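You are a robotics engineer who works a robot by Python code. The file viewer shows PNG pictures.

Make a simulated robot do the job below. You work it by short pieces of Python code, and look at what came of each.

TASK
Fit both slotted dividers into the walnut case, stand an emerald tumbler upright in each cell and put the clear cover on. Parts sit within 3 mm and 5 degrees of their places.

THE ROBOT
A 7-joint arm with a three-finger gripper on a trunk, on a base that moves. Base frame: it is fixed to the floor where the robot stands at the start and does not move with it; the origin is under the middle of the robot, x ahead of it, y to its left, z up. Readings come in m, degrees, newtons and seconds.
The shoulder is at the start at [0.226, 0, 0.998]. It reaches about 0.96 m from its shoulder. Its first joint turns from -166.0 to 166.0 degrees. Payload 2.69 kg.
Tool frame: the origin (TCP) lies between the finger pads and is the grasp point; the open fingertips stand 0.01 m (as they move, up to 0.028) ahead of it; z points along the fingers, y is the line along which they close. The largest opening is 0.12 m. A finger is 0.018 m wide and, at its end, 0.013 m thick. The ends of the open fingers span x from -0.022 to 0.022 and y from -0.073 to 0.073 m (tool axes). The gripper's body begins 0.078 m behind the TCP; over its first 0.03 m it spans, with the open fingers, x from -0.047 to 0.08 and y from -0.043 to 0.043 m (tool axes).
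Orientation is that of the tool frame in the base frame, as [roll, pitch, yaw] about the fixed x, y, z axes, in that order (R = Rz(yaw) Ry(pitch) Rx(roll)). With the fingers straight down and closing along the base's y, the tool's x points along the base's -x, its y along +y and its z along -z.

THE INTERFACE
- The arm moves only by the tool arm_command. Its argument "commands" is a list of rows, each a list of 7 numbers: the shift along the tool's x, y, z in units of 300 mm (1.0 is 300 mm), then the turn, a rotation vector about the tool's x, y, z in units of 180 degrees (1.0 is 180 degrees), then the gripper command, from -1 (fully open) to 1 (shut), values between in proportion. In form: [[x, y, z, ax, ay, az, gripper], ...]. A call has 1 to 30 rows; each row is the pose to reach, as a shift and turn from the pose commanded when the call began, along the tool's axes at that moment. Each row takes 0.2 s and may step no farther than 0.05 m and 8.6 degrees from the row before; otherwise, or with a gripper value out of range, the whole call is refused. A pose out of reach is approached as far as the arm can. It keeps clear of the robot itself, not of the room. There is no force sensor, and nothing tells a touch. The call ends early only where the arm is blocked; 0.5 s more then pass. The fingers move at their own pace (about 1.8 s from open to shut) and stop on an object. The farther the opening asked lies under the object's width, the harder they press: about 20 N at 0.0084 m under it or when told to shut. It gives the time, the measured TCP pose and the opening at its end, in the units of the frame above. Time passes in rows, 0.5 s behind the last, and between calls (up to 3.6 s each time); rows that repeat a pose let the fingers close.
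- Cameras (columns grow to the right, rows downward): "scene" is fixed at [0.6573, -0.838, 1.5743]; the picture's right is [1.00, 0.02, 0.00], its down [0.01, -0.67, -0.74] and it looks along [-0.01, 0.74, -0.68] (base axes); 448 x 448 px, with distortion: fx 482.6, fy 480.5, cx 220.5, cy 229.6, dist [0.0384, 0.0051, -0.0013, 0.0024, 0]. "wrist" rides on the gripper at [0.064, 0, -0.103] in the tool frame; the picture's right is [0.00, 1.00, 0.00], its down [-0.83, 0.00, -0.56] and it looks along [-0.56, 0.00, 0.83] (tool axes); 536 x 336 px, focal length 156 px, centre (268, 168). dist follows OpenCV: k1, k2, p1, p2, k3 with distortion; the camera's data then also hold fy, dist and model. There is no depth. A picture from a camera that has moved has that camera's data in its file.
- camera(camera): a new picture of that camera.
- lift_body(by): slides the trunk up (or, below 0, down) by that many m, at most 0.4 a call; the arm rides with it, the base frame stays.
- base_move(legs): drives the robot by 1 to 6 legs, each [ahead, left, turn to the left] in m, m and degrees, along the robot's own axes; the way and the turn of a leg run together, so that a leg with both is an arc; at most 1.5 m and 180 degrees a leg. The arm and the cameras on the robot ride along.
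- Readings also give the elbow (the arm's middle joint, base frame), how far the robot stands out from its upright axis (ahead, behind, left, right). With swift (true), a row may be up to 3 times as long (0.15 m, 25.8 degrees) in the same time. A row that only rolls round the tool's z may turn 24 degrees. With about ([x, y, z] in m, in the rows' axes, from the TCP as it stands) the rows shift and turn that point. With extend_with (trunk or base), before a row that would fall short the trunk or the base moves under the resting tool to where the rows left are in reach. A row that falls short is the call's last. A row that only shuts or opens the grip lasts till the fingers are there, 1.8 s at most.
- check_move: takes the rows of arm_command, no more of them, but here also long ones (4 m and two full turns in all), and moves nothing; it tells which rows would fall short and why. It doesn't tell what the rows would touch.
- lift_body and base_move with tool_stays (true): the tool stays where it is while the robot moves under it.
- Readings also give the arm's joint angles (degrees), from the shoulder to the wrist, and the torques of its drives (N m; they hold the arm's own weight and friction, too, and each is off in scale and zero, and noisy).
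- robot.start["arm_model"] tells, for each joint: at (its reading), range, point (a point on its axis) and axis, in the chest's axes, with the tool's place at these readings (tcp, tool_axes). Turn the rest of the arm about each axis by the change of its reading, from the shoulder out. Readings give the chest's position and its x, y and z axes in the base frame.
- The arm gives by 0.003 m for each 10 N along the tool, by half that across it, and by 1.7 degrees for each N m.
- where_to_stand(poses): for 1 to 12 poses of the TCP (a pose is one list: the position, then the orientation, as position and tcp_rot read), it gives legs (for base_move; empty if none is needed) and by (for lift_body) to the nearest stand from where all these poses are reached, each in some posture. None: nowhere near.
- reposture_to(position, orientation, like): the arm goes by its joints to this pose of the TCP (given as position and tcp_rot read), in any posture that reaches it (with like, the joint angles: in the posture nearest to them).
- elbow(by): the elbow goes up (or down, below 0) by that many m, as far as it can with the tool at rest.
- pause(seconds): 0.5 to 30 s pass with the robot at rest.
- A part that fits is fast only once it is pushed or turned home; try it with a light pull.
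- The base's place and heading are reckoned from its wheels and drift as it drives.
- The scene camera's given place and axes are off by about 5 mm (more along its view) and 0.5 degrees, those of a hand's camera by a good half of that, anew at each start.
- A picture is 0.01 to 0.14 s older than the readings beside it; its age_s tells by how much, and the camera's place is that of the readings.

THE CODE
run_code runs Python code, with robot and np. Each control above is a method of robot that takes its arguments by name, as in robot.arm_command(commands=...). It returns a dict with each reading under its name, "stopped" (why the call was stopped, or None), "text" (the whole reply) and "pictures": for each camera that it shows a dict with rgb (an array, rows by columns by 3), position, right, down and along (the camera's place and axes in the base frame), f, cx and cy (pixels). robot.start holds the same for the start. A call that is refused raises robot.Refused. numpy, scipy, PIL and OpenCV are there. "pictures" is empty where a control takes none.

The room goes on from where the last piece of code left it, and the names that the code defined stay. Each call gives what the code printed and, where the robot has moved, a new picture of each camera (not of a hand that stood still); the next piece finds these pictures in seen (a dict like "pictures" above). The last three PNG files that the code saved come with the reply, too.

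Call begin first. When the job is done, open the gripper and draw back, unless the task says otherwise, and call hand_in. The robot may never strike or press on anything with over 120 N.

Request:
begin()

```text
The code runs in /workdir/runs/start0.
t: 0.0
position: [0.3852, 0.3161, 1.0285]
tcp_rot: [180.0, 0.0, 180.0]
grip_width: 0.1201
joint angles: [2.4, 112.1, -59.2, 115.8, -55.6, 105.2, -55.6]
joint torques: [0.25, 12.91, 8.25, -3.39, 0.06, -0.07, -0.1]
elbow: [0.5537, 0.02, 1.1496]
trunk travel left (down, up): [-0.575, 0.038]
robot x, y, heading: [-0.0001, 0.0017, -0.1]
stands out: [0.63, 0.306, 0.397, 0.306]
chest position: [0.1273, 0.0009, 0.9977]
chest axes: [[1.0, 0.0, 0.0], [0.0, 1.0, 0.0], [0.0, 0.0, 1.0]]
at 0 s; pictures: scene, wrist
```

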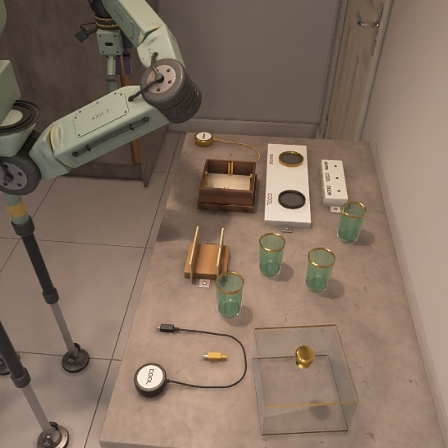

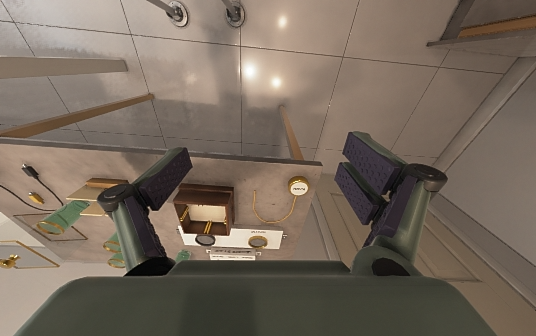

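```python
import numpy as np, cv2
from PIL import Image
s=robot.start
print(s.keys())
for k,v in s['pictures'].items():
    print(k,{a:b for a,b in v.items() if a!='rgb'})
print(s['arm_model'])
im=s['pictures']['scene']['rgb']
Image.fromarray(im).resize((1344,1344),Image.LANCZOS).save('a.png')
im=s['pictures']['wrist']['rgb']
Image.fromarray(im).resize((1608,1008),Image.LANCZOS).save('b.png')
```

```text
dict_keys(['stopped', 'text', 't', 'position', 'tcp_rot', 'grip_width', 'joint angles', 'joint torques', 'elbow', 'trunk travel left (down, up)', 'robot x, y, heading', 'stands out', 'chest position', 'chest axes', 'pictures', 'arm_model'])
scene {'position': array([ 0.6573, -0.838 ,  1.5743]), 'right': array([0.9998, 0.0203, 0.    ]), 'down': array([ 0.0137, -0.6749, -0.7378]), 'along': array([-0.015 ,  0.7376, -0.675 ]), 'f': 482.6, 'cx': 220.5, 'cy': 229.6, 'fy': 480.5, 'dist': array([ 0.0384,  0.0051, -0.0013,  0.0024,  0.    ]), 'model': 'radial', 'age_s': 0.113}
wrist {'position': array([0.3206, 0.3161, 1.1307]), 'right': array([-4.8e-03,  1.0e+00, -1.0e-04]), 'down': array([0.8313, 0.0041, 0.5557]), 'along': array([ 0.5557,  0.0025, -0.8314]), 'f': 155.7, 'cx': 268.0, 'cy': 168.0, 'age_s': 0.042}
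{'at': [2.37, 112.13, -59.2, 115.84, -55.57, 105.21, -55.62], 'range': [[-164.0, 164.0], [-66.0, 124.0], [-147.0, 147.0], [2.0, 147.0], [-164.0, 164.0], [-115.0, 115.0], [-172.0, 172.0]], 'point': [[0.1, 0.0, 0.1], [0.1, 0.0, 0.0], [0.2, -0.0041, 0.0407], [0.4277, 0.0168, 0.1523], [0.3919, 0.1206, 0.2019], [0.2585, 0.3155, 0.2662], [0.2585, 0.3156, 0.1962]], 'axis': [[0.0, 0.0, -1.0], [-0.0414, -0.9991, 0.0], [0.9256, -0.0383, 0.3767], [-0.3444, -0.4983, 0.7957], [-0.5448, 0.7963, 0.2628], [-0.8254, -0.5646, -0.0003], [0.0, 0.0006, -1.0]], 'slides': [False, False, False, False, False, False, False], 'tcp': [0.2585, 0.3157, 0.0308], 'tool_axes': [[-1.0, 0.0, 0.0], [0.0, 1.0, 0.0006], [0.0, 0.0006, -1.0]]}
at 0 s; pictures: a.png, b.png
```

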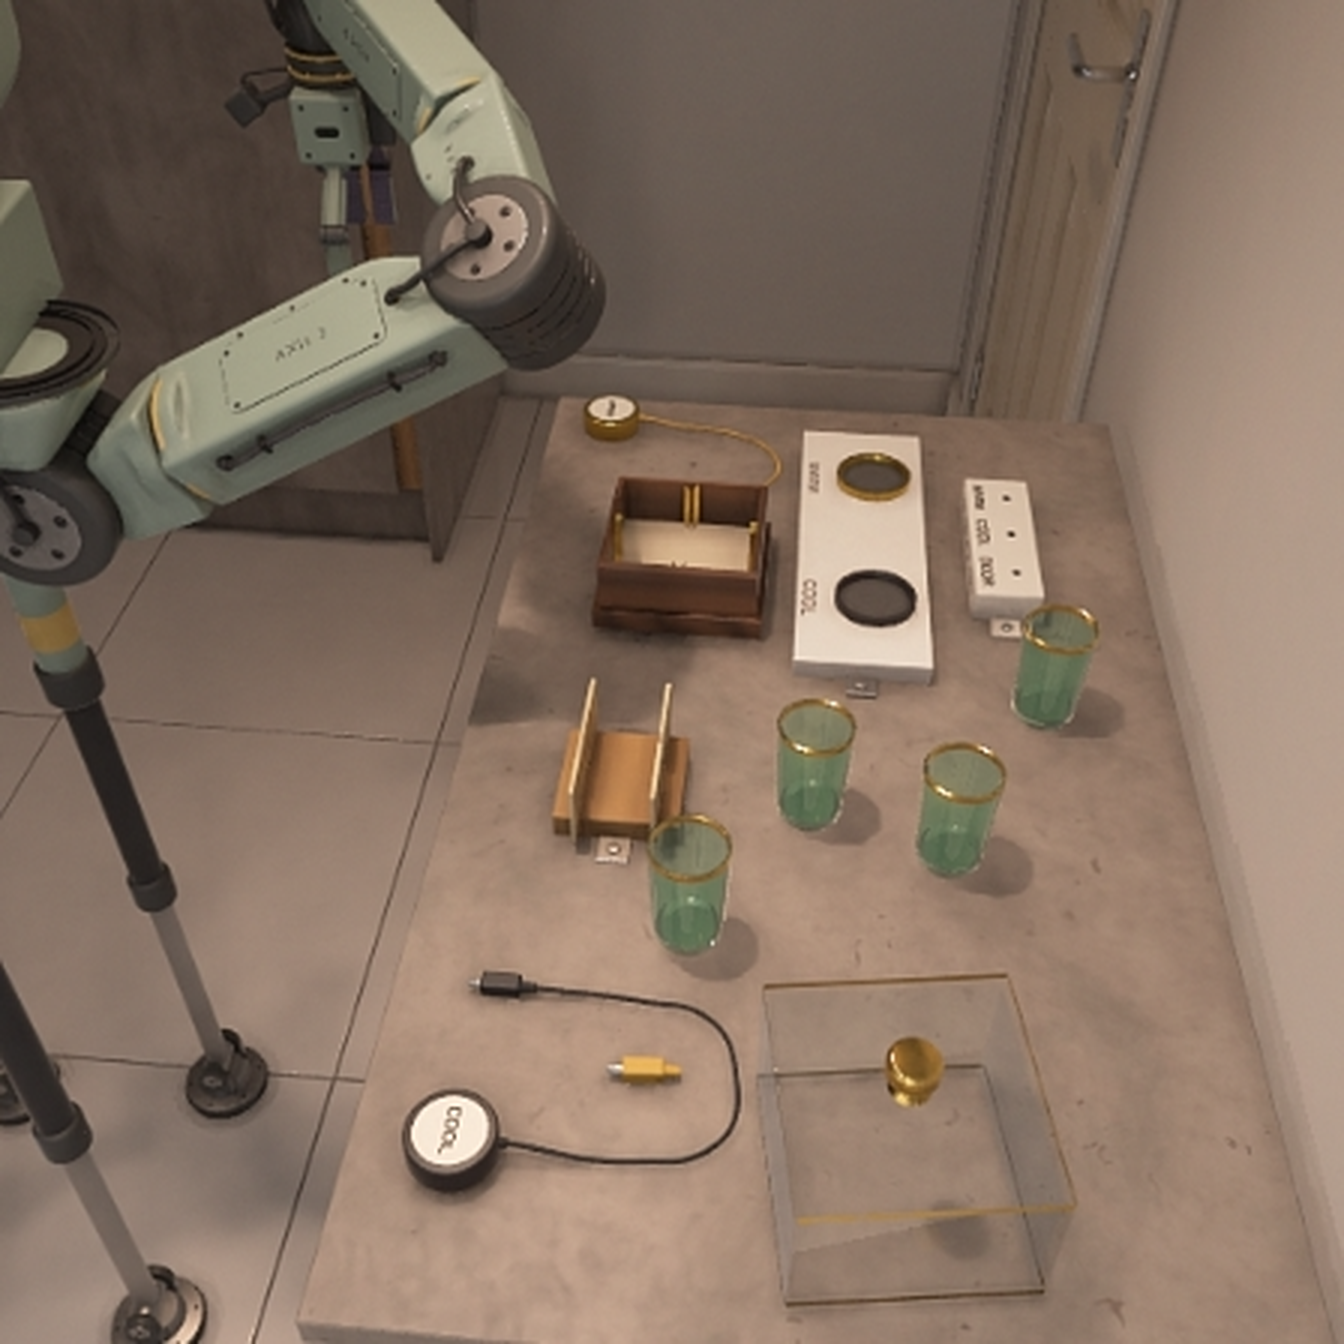

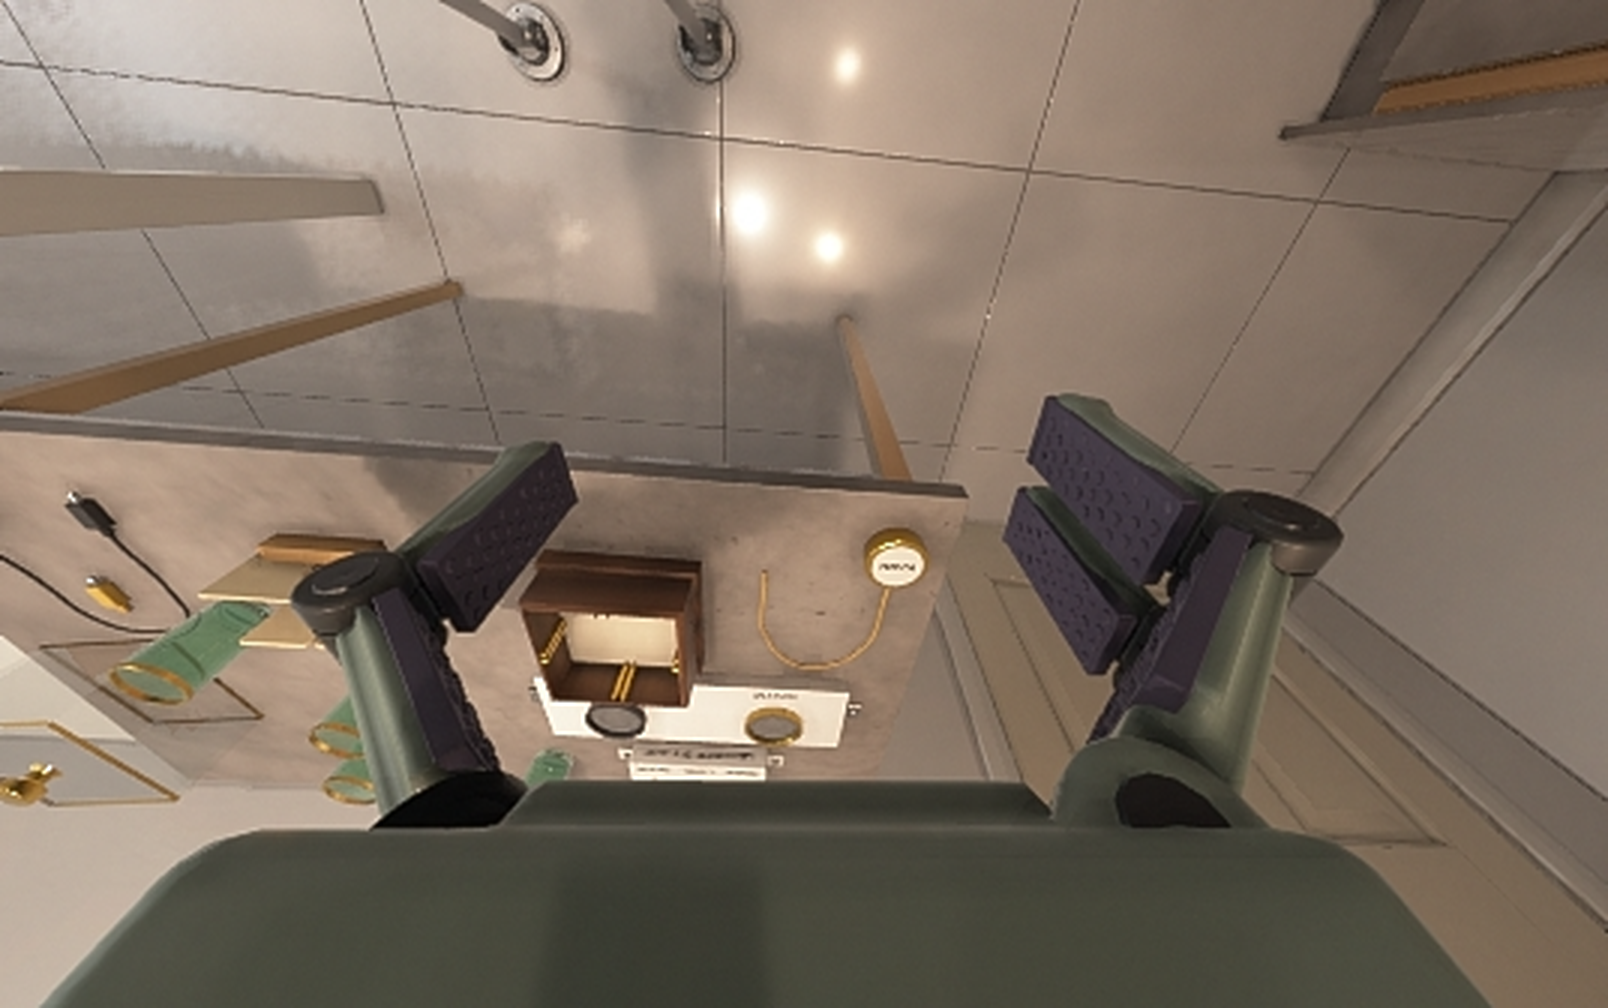

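```python
from scipy.spatial.transform import Rotation as Rot
import time
def camR(p): return np.array([p['right'],p['down'],p['along']],float)
def ray(p,u,v):
    f=p['f'];fy=p.get('fy',f)
    if 'dist' in p and p['dist'] is not None:
        K=np.array([[f,0,p['cx']],[0,fy,p['cy']],[0,0,1]])
        x,y=cv2.undistortPoints(np.array([[[u,v]]],float),K,np.array(p['dist'],float))[0,0]
    else: x,y=(u-p['cx'])/f,(v-p['cy'])/fy
    d=camR(p).T@np.array([x,y,1.]);return np.array(p['position'],float),d/np.linalg.norm(d)
def proj(p,X):
    X=np.atleast_2d(np.array(X,float));c=(X-p['position'])@camR(p).T
    f=p['f'];fy=p.get('fy',f)
    if 'dist' in p and p['dist'] is not None:
        K=np.array([[f,0,p['cx']],[0,fy,p['cy']],[0,0,1]])
        return cv2.projectPoints(c,np.zeros(3),np.zeros(3),K,np.array(p['dist'],float))[0][:,0]
    return np.stack([p['cx']+f*c[:,0]/c[:,2],p['cy']+fy*c[:,1]/c[:,2]],1)
def onz(p,u,v,z):
    o,d=ray(p,u,v);return o+d*(z-o[2])/d[2]
def tri(obs):
    A=np.zeros((3,3));b=np.zeros(3);rs=[ray(*o) for o in obs]
    for o,d in rs:
        M=np.eye(3)-np.outer(d,d);A+=M;b+=M@o
    X=np.linalg.solve(A,b)
    return X,[round(float(np.linalg.norm(np.cross(X-o,d)))*1000,1) for o,d in rs]
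np.set_printoptions(precision=4,suppress=True)
S0=s['pictures']['scene'];W0=s['pictures']['wrist']
def q(u,v,k=3): return ((u+.5)/k-.5,(v+.5)/k-.5)
for n,a,b in [('table corner',(563,397),(966,486)),('warm top',(611,408),(897,567)),('ringW',(873,473),(773,724)),('ringC',(875,596),(615,720)),('case c near-left',(598,566),(521,609)),('case far-left',(620,479),(688,612)),('case far-right',(768,485),(690,704)),('case near-right',(759,574),(553,699)),('tumb1',(691,846),(152,683)),('knob',(914,1058),(15,790)),('yellow plug',(645,1068),(108,595))]:
    print(n,*tri([(S0,*q(*a)),(W0,*q(*b))]))
```

```text
table corner [0.5277 0.4542 0.7946] [2.3, 2.3]
warm top [0.5844 0.3944 0.8246] [4.1, 4.1]
ringW [0.8275 0.2815 0.8242] [0.5, 0.5]
ringC [0.8152 0.1026 0.8251] [2.7, 2.7]
case c near-left [0.5915 0.0893 0.8654] [6.2, 6.2]
case far-left [0.6019 0.2201 0.86  ] [4.6, 4.6]
case far-right [0.7281 0.2067 0.8625] [2.0, 2.0]
case near-right [0.7172 0.0791 0.8645] [2.4, 2.4]
tumb1 [ 0.6643 -0.2316  0.887 ] [1.6, 1.6]
knob [ 0.7795 -0.4063  0.9199] [0.1, 0.1]
yellow plug [ 0.6385 -0.3434  0.8099] [2.2, 2.2]
at 0 s; pictures: none, as the robot has not moved
```

```python
last=dict(s); G=[-1.0]; views={}
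def Rof(e): return Rot.from_euler('xyz',e,degrees=True).as_matrix()
def pose(r=None):
    r=r or last
    return np.array(r['position'],float),Rof(r['tcp_rot'])
def Rdown(yaw=0,tilt=0):
    # yaw=0: closing along base y, camera on the -x side. tilt about tool y
    return Rot.from_euler('z',yaw,degrees=True).as_matrix()@np.diag([-1.,1,-1])@Rot.from_euler('y',tilt,degrees=True).as_matrix()
def rows_to(p,R,g=None,step=0.03,astep=6,hold=0,frm=None):
    p0,R0=frm or pose()
    d=R0.T@(np.array(p,float)-p0);rv=Rot.from_matrix(R0.T@R).as_rotvec(degrees=True)
    n=int(max(1,np.ceil(np.linalg.norm(d)/step),np.ceil(np.linalg.norm(rv)/astep)))
    g=G[0] if g is None else g
    rows=[list(d*i/n/0.3)+list(rv*i/n/180)+[g] for i in range(1,n+1)]
    return rows+[rows[-1]]*hold
def show(r):
    print('t',r['t'],'pos',r['position'],'rot',r['tcp_rot'],'w',r['grip_width'],'stop',r['stopped'],'\n   q',r['joint angles'],'tq',r['joint torques'],'elb',r['elbow'])
def upd(r):
    global last
    last=dict(last);last.update(r);return r
def move(p=None,R=None,g=None,step=0.03,astep=6,hold=1,quiet=False,**kw):
    p0,R0=pose()
    p=p0 if p is None else np.array(p,float);R=R0 if R is None else R
    if g is not None:G[0]=g
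    while True:
        rows=rows_to(p,R,None,step,astep,0)
        more=len(rows)+hold>30
        rows=rows[:min(28,len(rows)-1)] if more else rows+[rows[-1]]*hold
        r=upd(robot.arm_command(commands=[[float(x) for x in a] for a in rows],**kw))
        if r['stopped'] or not more:break
    if not quiet or r['stopped']:show(r)
    return r
def snap(name,cam='wrist'):
    r=robot.camera(camera=cam);p=dict(r['pictures'][cam]);p['tcp']=pose(r) if 'position' in r else pose();views[name]=p;return p
def big(p,fn,box=None,k=3):
    im=p['rgb'] if isinstance(p,dict) else p
    if box: im=im[box[1]:box[3],box[0]:box[2]]
    Image.fromarray(np.ascontiguousarray(im)).resize((im.shape[1]*k,im.shape[0]*k),Image.BICUBIC).save(fn)
def chk(p,R):
    r=robot.check_move(commands=[[float(x) for x in a] for a in rows_to(p,R,step=0.05,astep=8)][:30]);print(r['text'])
chk([0.64,0.15,1.02],Rdown(0))
r=move([0.64,0.15,1.02],Rdown(0))
print(r['text'])
p=snap('c1');big(p,'a.png');print({a:b for a,b in p.items() if a!='rgb'})
```

```text
every row is in reach
t 2.8 pos [0.6374, 0.1497, 1.0191] rot [179.9, -0.1, -179.9] w 0.1201 stop None 
   q [34.9, 108.0, -65.3, 101.9, -65.8, 108.9, -104.9] tq [-0.17, 15.73, 8.94, -1.73, 0.01, -0.09, -0.1] elb [0.5199, -0.1667, 1.1262]
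t: 2.8
position: [0.6374, 0.1497, 1.0191]
tcp_rot: [179.9, -0.1, -179.9]
grip_width: 0.1201
joint angles: [34.9, 108.0, -65.3, 101.9, -65.8, 108.9, -104.9]
joint torques: [-0.17, 15.73, 8.94, -1.73, 0.01, -0.09, -0.1]
elbow: [0.5199, -0.1667, 1.1262]
joints allow a turn about the tool's z of: [280.0, -70.0]
trunk travel left (down, up): [-0.575, 0.038]
robot x, y, heading: [-0.0001, 0.0017, -0.1]
stands out: [0.685, 0.306, 0.306, 0.306]
chest position: [0.126, 0.0006, 0.9994]
chest axes: [[1.0, 0.0, 0.0002], [0.0, 1.0, -0.0001], [-0.0002, 0.0001, 1.0]]
{'position': array([0.575 , 0.1495, 1.1226]), 'right': array([-0.007 ,  1.    ,  0.0011]), 'down': array([0.833 , 0.0052, 0.5534]), 'along': array([ 0.5533,  0.0047, -0.833 ]), 'f': 155.7, 'cx': 268.0, 'cy': 168.0, 'age_s': 0.018, 'tcp': (array([0.6374, 0.1497, 1.0191]), array([[-1.    , -0.0017, -0.0017],
       [-0.0017,  1.    ,  0.0017],
       [ 0.0017,  0.0017, -1.    ]]))}
at 3 s; pictures: scene, wrist, a.png
```

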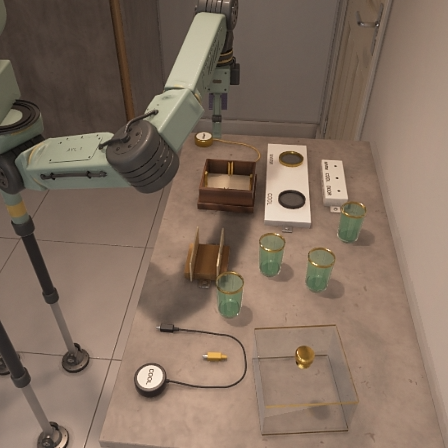

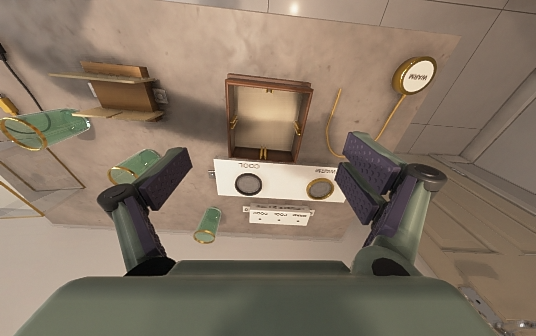

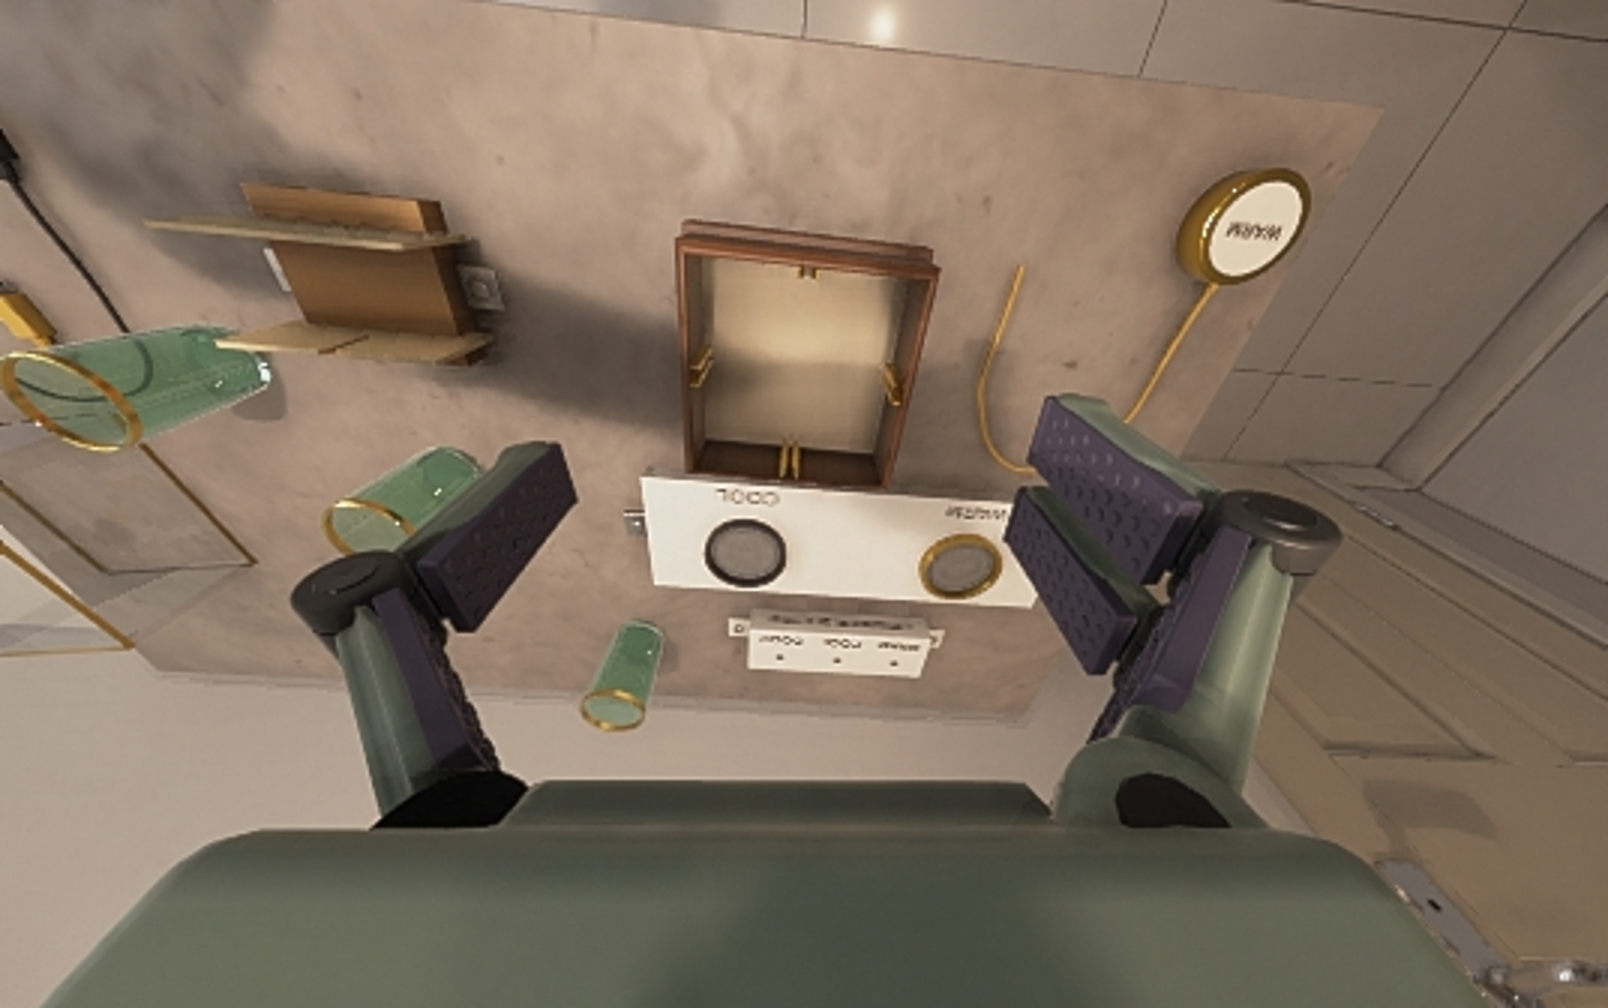

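```python
r=upd(robot.elbow(by=0.1));show(r)
move([0.66,0.15,0.94],Rdown(-5))
p=snap('c2');big(p,'a.png',(150,20,390,220),6)
```

```text
t 3.9 pos [0.6375, 0.1499, 1.0188] rot [180.0, 0.0, 180.0] w 0.1201 stop None 
   q [40.8, 123.5, -76.0, 102.0, -54.3, 94.8, -113.1] tq [0.56, 13.0, 9.17, -3.97, 0.06, 0.06, -0.1] elb [0.4737, -0.1667, 1.2048]
t 5.1 pos [0.6627, 0.1503, 0.9417] rot [179.9, 0.1, 175.1] w 0.1201 stop None 
   q [37.3, 110.0, -78.0, 104.9, -67.5, 95.7, -104.2] tq [0.22, 15.51, 8.83, -2.66, 0.16, 0.06, -0.07] elb [0.5133, -0.1736, 1.1269]
at 5 s; pictures: scene, wrist, a.png
```

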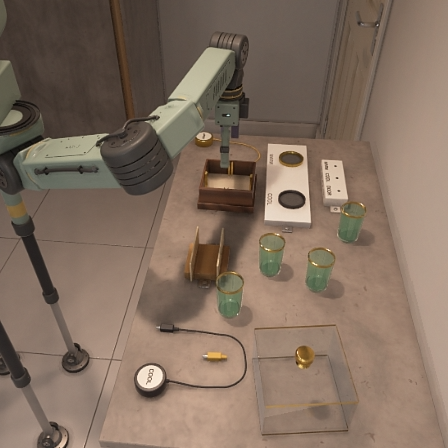

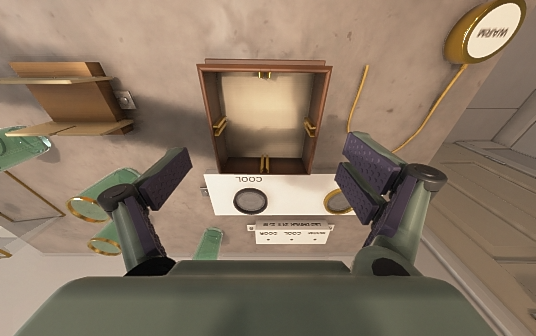

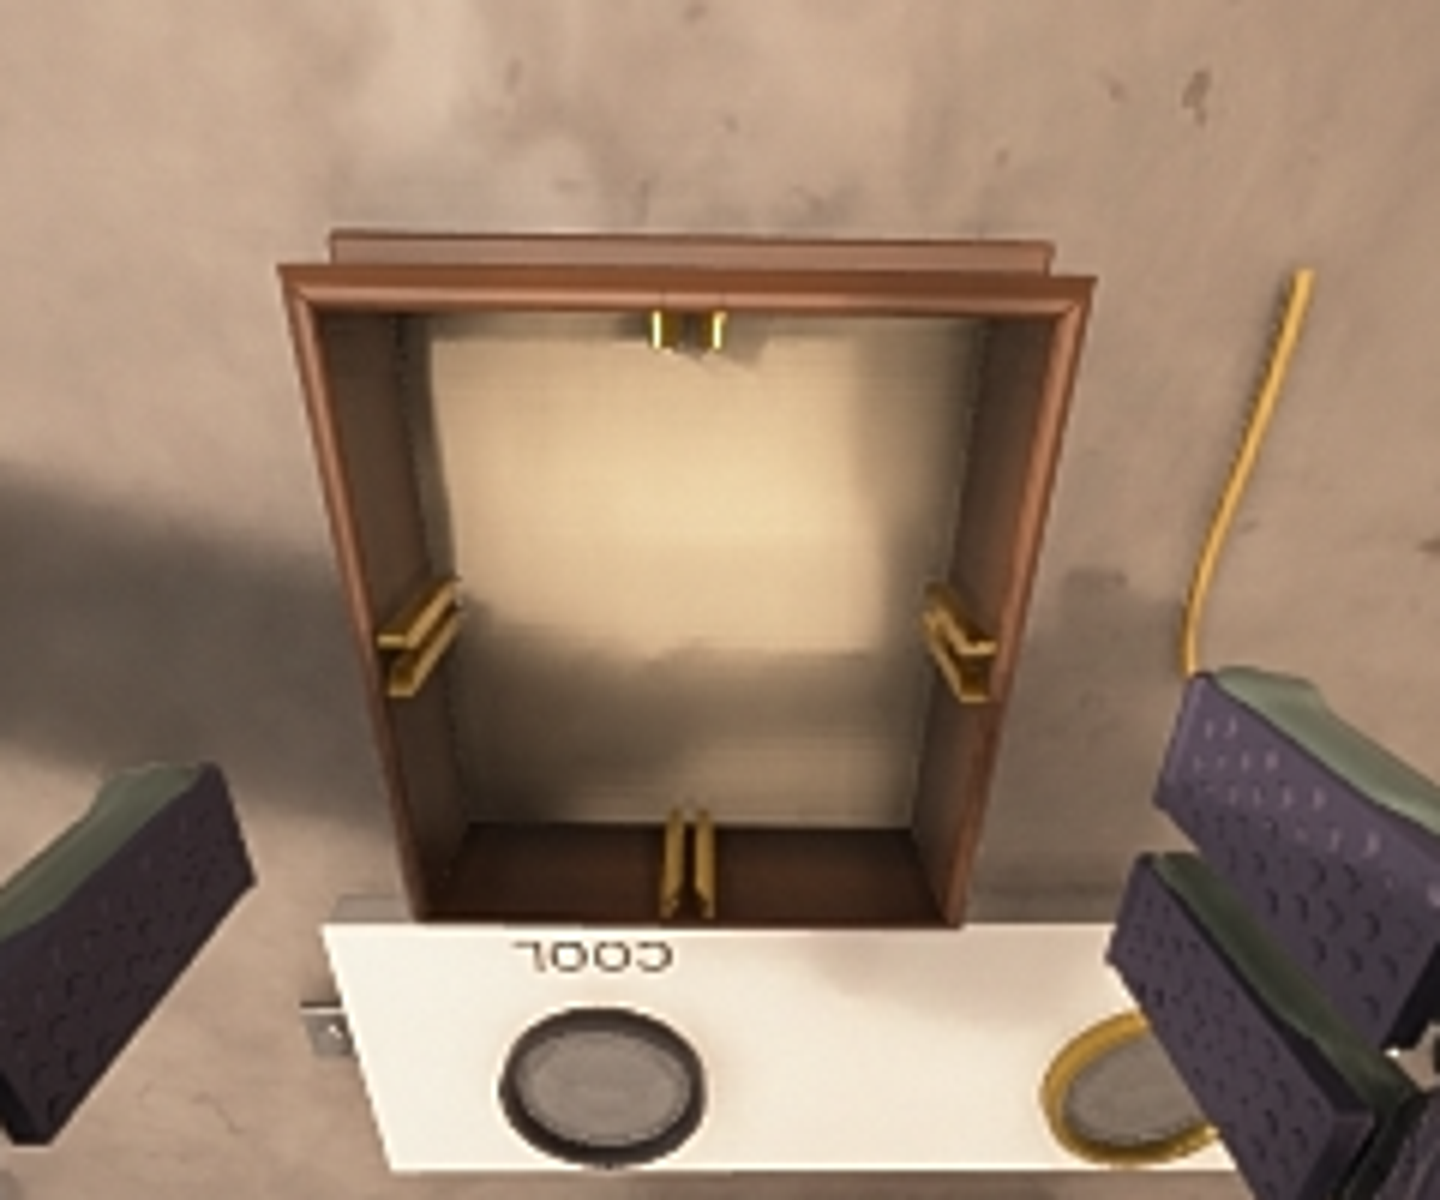

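```python
move([0.58,0.06,0.96],Rdown(-5));p=snap('v1')
move([0.56,-0.07,0.95],Rdown(-5));p=snap('v2');big(p,'a.png',(130,40,410,260),5)
move([0.66,-0.07,0.95],Rdown(-5));p=snap('v3');big(p,'b.png',(130,0,410,220),5)
```

```text
t 6.7 pos [0.5782, 0.0615, 0.9587] rot [179.8, 0.1, 175.1] w 0.1201 stop None 
   q [57.1, 108.4, -66.4, 122.5, -61.8, 98.5, -103.7] tq [0.35, 13.37, 7.94, -3.2, 0.13, 0.01, -0.11] elb [0.4367, -0.2691, 1.1211]
t 8.2 pos [0.5593, -0.0713, 0.9517] rot [-179.8, -0.3, 174.7] w 0.1201 stop None 
   q [78.8, 104.8, -64.7, 125.9, -62.7, 101.0, -121.6] tq [-0.18, 13.53, 8.55, -2.79, 0.06, 0.02, -0.08] elb [0.3266, -0.3281, 1.105]
t 9.6 pos [0.6591, -0.0704, 0.9514] rot [-179.8, -0.2, 175.1] w 0.1201 stop None 
   q [66.4, 106.1, -72.6, 108.3, -69.0, 100.8, -128.8] tq [0.62, 14.81, 9.92, -1.83, 0.05, -0.11, 0.01] elb [0.3924, -0.3009, 1.1064]
at 10 s; pictures: scene, wrist, a.png, b.png
```

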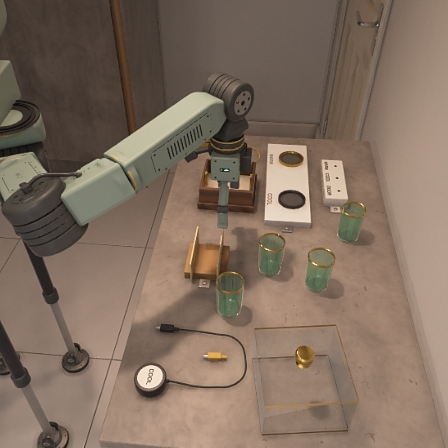

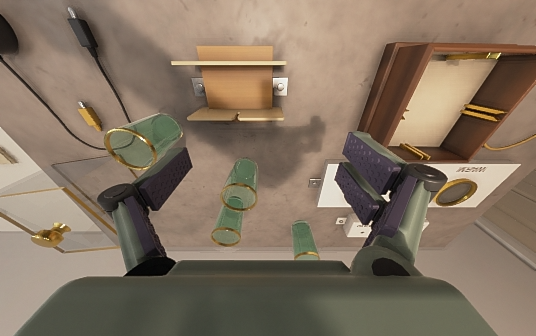

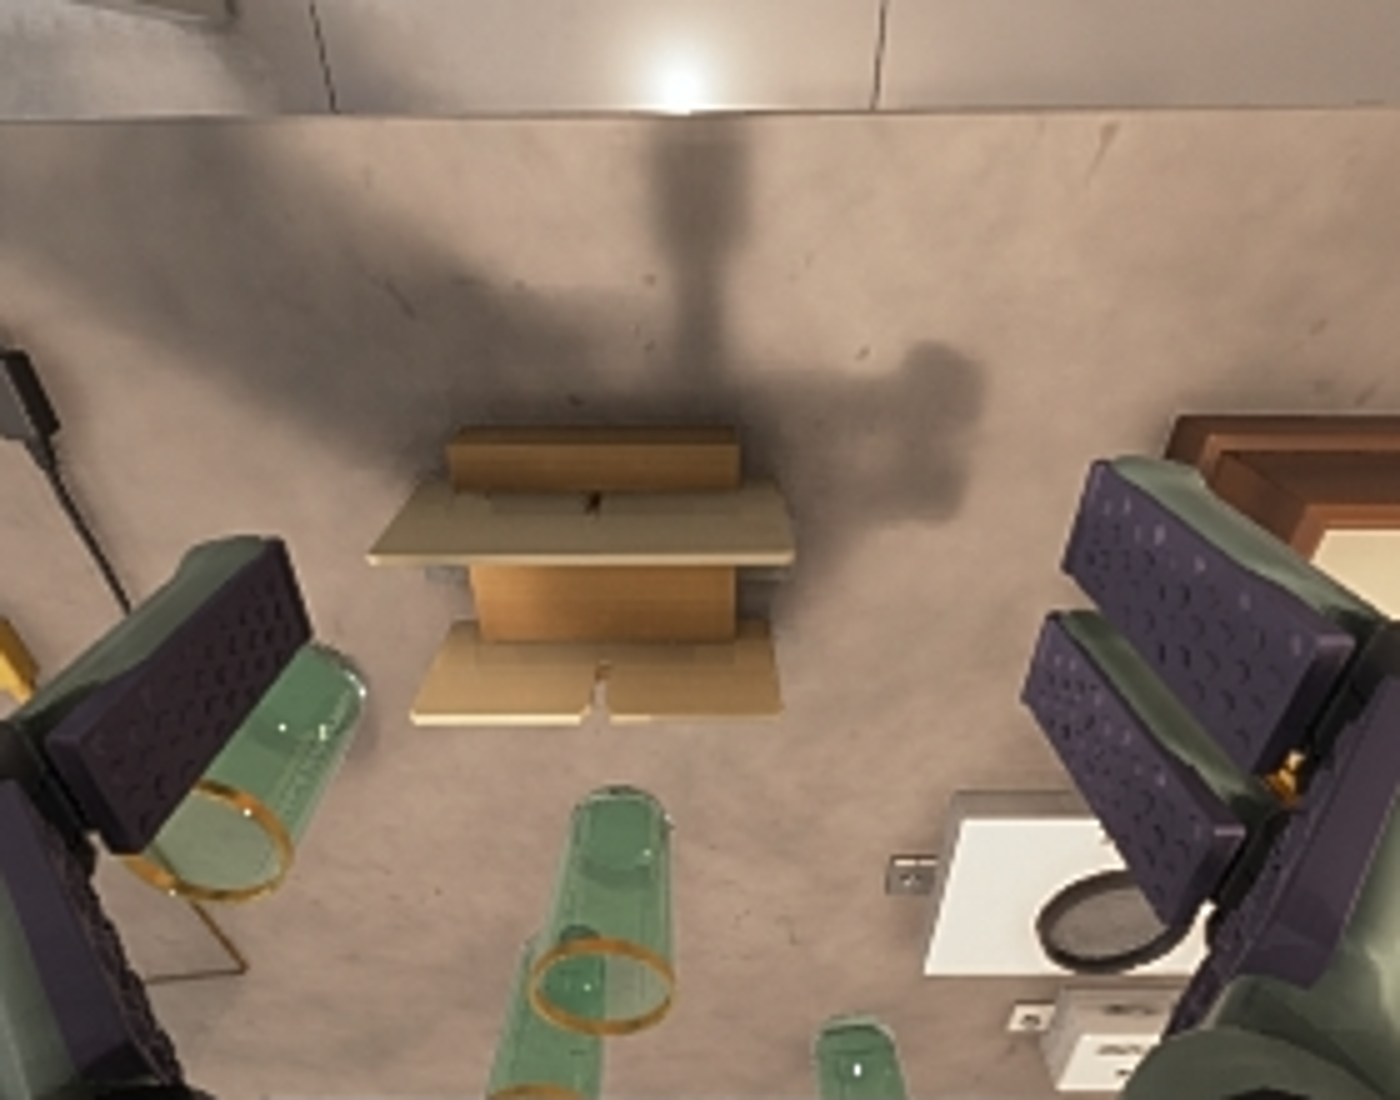

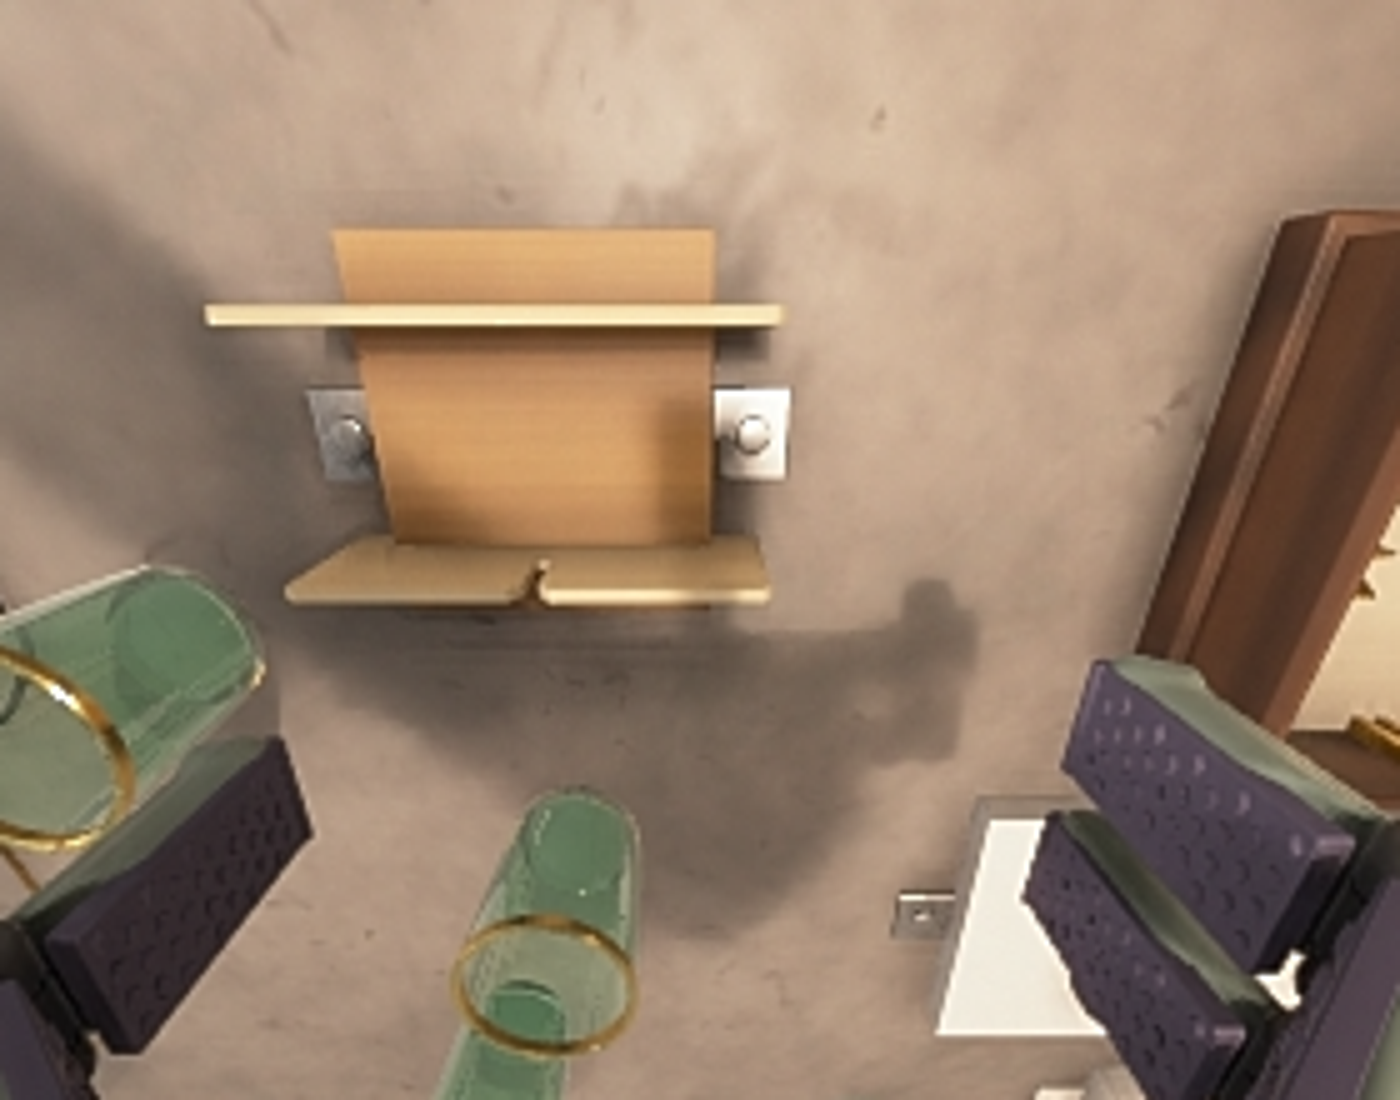

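```python
move([0.65,-0.07,0.97],Rdown(-50));p=snap('v4')
move([0.645,-0.09,0.96],Rdown(-95));p=snap('v5');big(p,'a.png')
move([0.66,0.03,0.96],Rdown(-95));p=snap('v6')
move([0.66,0.15,0.94],Rdown(-95));p=snap('v7');big(p,'b.png',(150,20,390,220),6)
```

```text
t 11.5 pos [0.6516, -0.0702, 0.9699] rot [179.9, 0.4, 129.9] w 0.1201 stop None 
   q [69.6, 113.4, -74.5, 108.8, -63.0, 95.9, -85.9] tq [0.84, 14.37, 9.19, -2.59, 0.16, -0.15, -0.11] elb [0.374, -0.2926, 1.1521]
t 13.5 pos [0.6459, -0.0894, 0.959] rot [-180.0, -0.3, 84.9] w 0.1201 stop None 
   q [72.6, 112.8, -75.2, 109.8, -63.2, 95.0, -43.4] tq [-0.56, 14.96, 9.0, -3.02, 0.09, -0.03, -0.16] elb [0.3571, -0.304, 1.1495]
t 15.1 pos [0.6591, 0.0281, 0.9585] rot [-180.0, -0.2, 84.9] w 0.1201 stop None 
   q [56.4, 113.5, -76.0, 108.8, -63.1, 94.5, -28.5] tq [0.36, 13.84, 9.59, -2.65, 0.05, -0.06, -0.18] elb [0.4374, -0.2542, 1.151]
t 16.6 pos [0.6582, 0.152, 0.9398] rot [-179.9, 0.3, 85.1] w 0.1201 stop None 
   q [37.6, 112.3, -80.1, 105.6, -65.8, 93.3, -14.4] tq [0.77, 14.82, 9.61, -2.15, -0.12, -0.06, -0.19] elb [0.511, -0.1733, 1.1403]
at 17 s; pictures: scene, wrist, a.png, b.png
```

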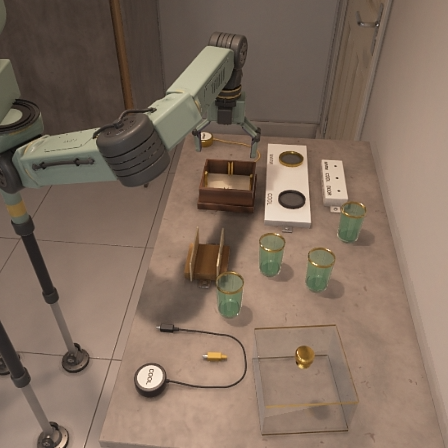

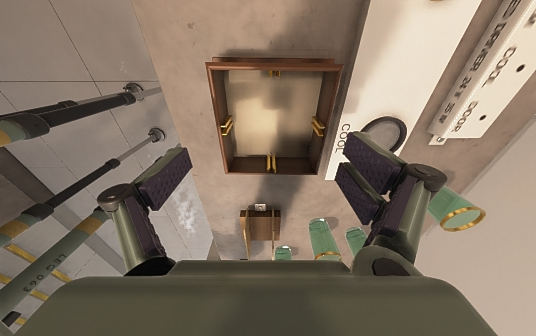

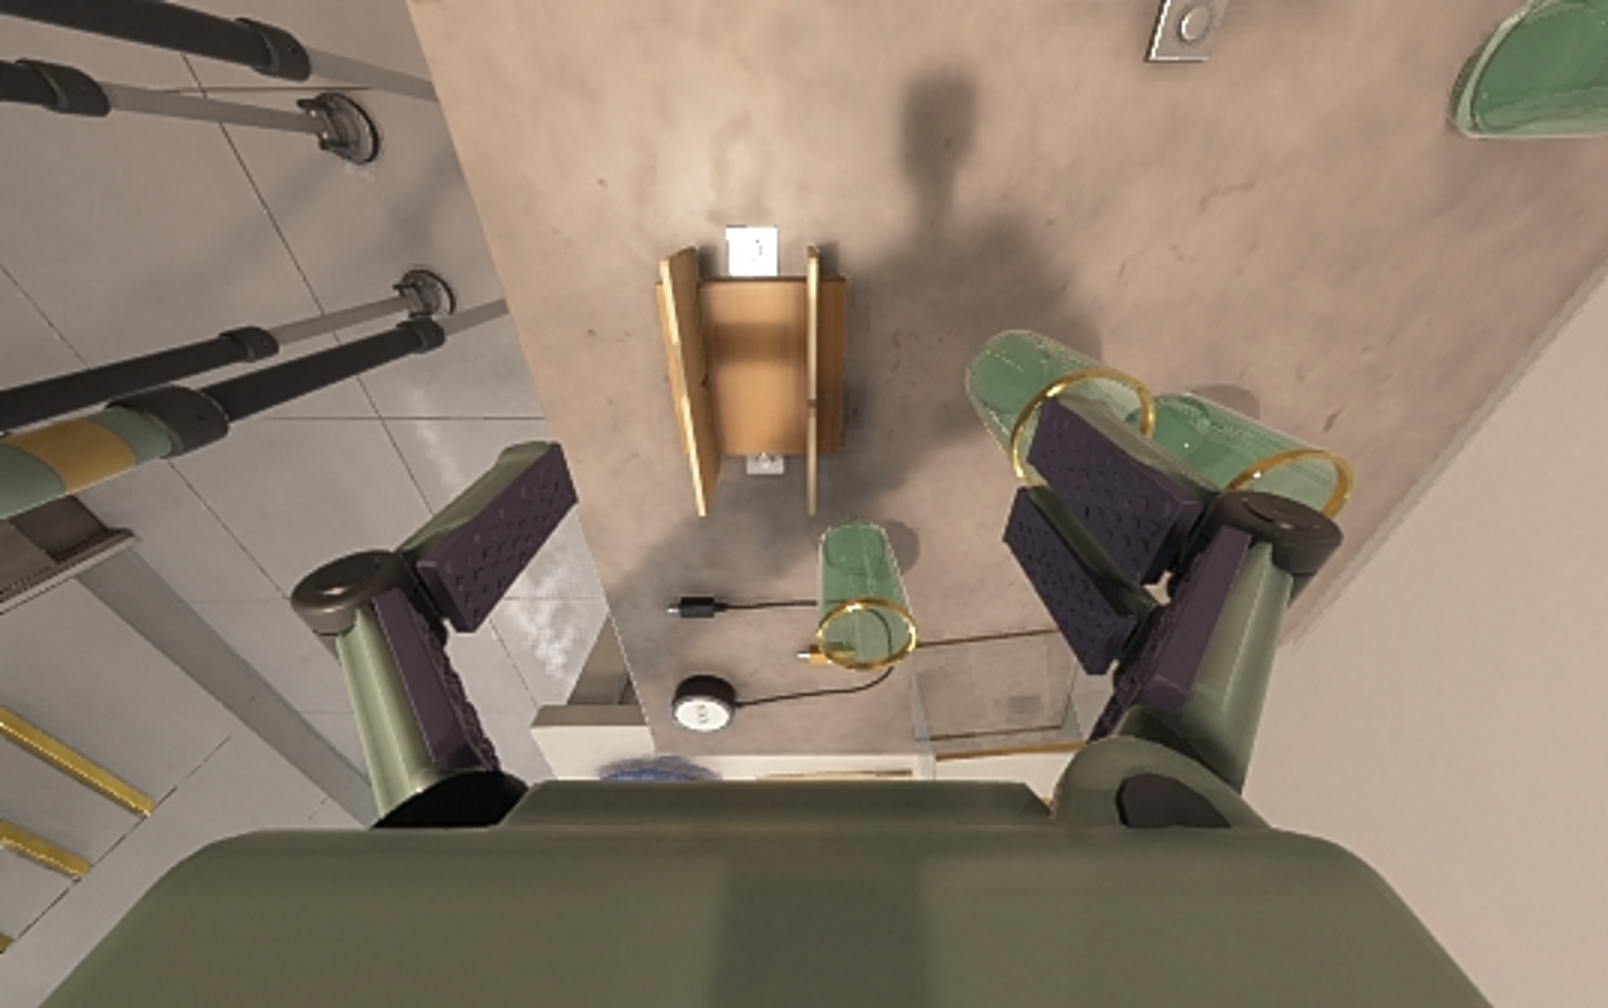

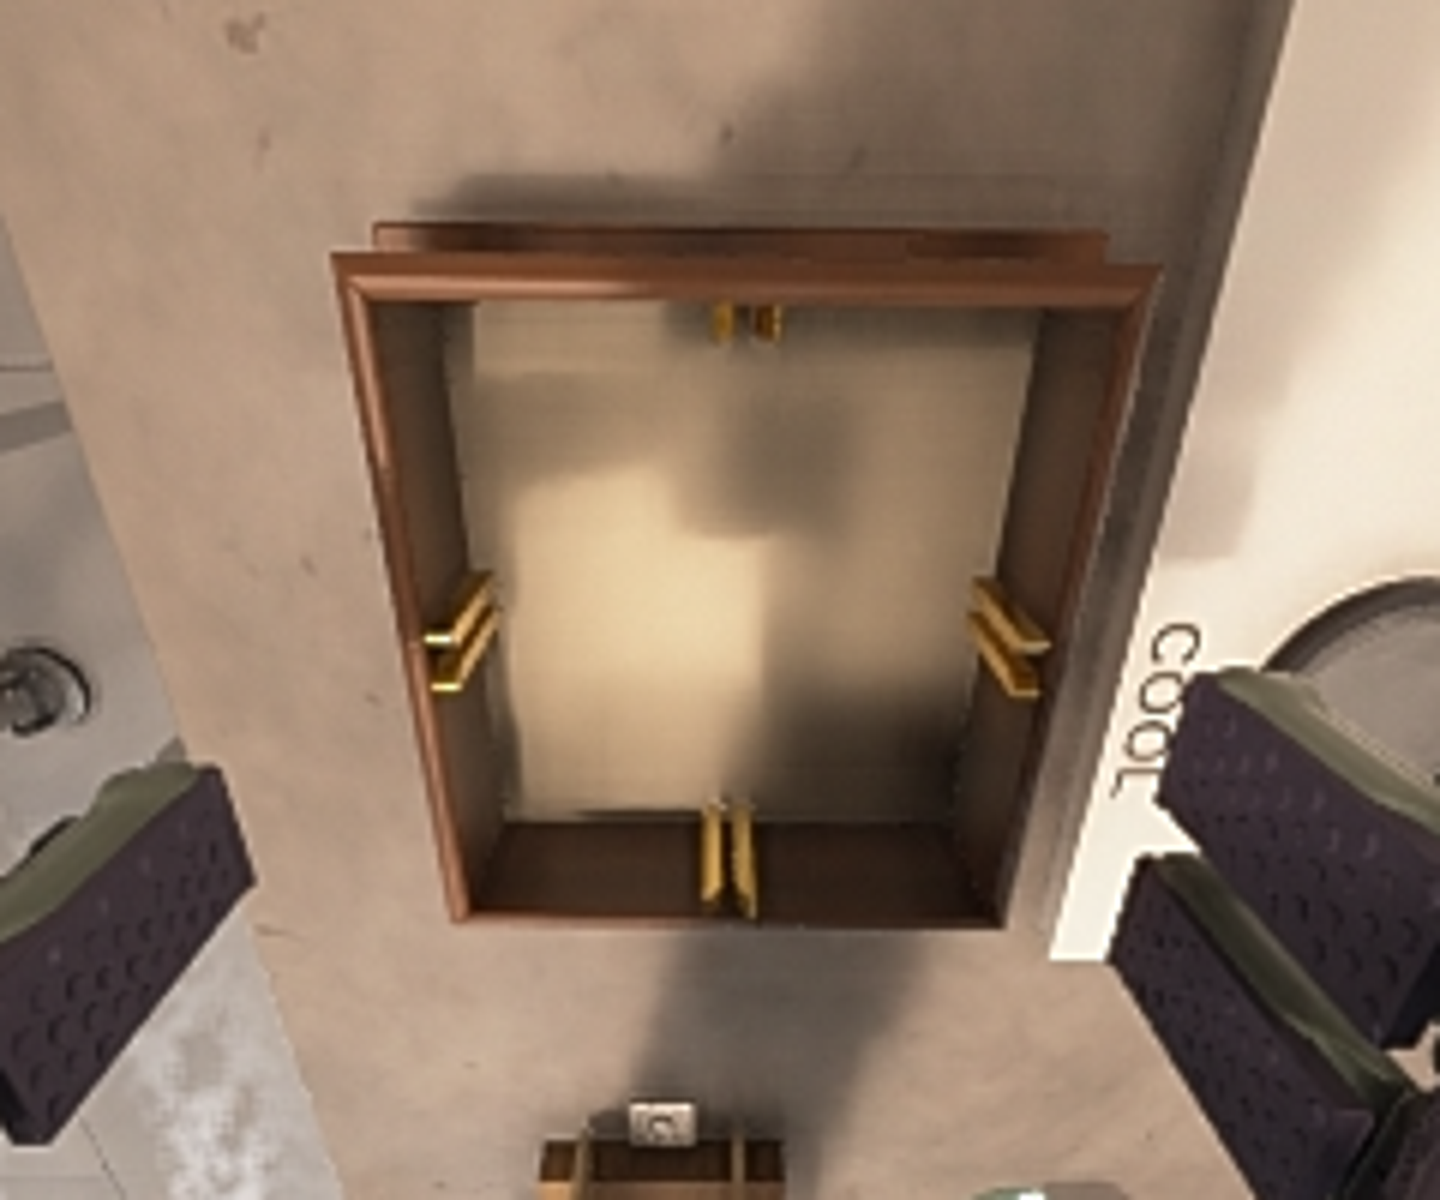

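```python
move([0.67,0.13,0.96],Rdown(-140));p=snap('v8')
move([0.66,0.15,0.94],Rdown(-185));p=snap('v9');big(p,'b.png',(150,20,390,220),6)
move([0.68,0.03,0.96],Rdown(-185));p=snap('v10')
move([0.68,-0.09,0.96],Rdown(-185));p=snap('v11');big(p,'a.png')
```

```text
t 18.7 pos [0.6722, 0.1281, 0.9611] rot [-179.9, 0.0, 40.2] w 0.1201 stop None 
   q [40.0, 112.8, -77.6, 102.6, -64.9, 96.2, 26.2] tq [0.26, 15.4, 9.78, -3.14, 0.03, 0.07, -0.18] elb [0.5018, -0.1821, 1.1405]
t 20.7 pos [0.6589, 0.1513, 0.9403] rot [-179.9, 0.0, -5.0] w 0.1201 stop None 
   q [37.8, 111.5, -79.0, 105.6, -66.3, 94.1, 75.8] tq [0.66, 15.34, 9.45, -2.36, 0.02, -0.01, -0.08] elb [0.5095, -0.1748, 1.1368]
t 22.2 pos [0.6806, 0.028, 0.9606] rot [-180.0, 0.0, -4.8] w 0.1201 stop None 
   q [52.7, 109.3, -74.6, 104.6, -67.2, 99.1, 61.2] tq [-0.25, 16.23, 9.74, -2.6, 0.06, 0.14, -0.14] elb [0.4556, -0.2482, 1.1244]
t 23.4 pos [0.6779, -0.0892, 0.9595] rot [-179.9, 0.0, -5.2] w 0.1201 stop None 
   q [66.0, 106.4, -73.0, 103.4, -69.6, 101.8, 47.2] tq [-0.61, 16.15, 9.64, -1.6, -0.05, 0.07, 0.0] elb [0.3955, -0.2994, 1.1087]
at 23 s; pictures: scene, wrist, b.png, a.png
```

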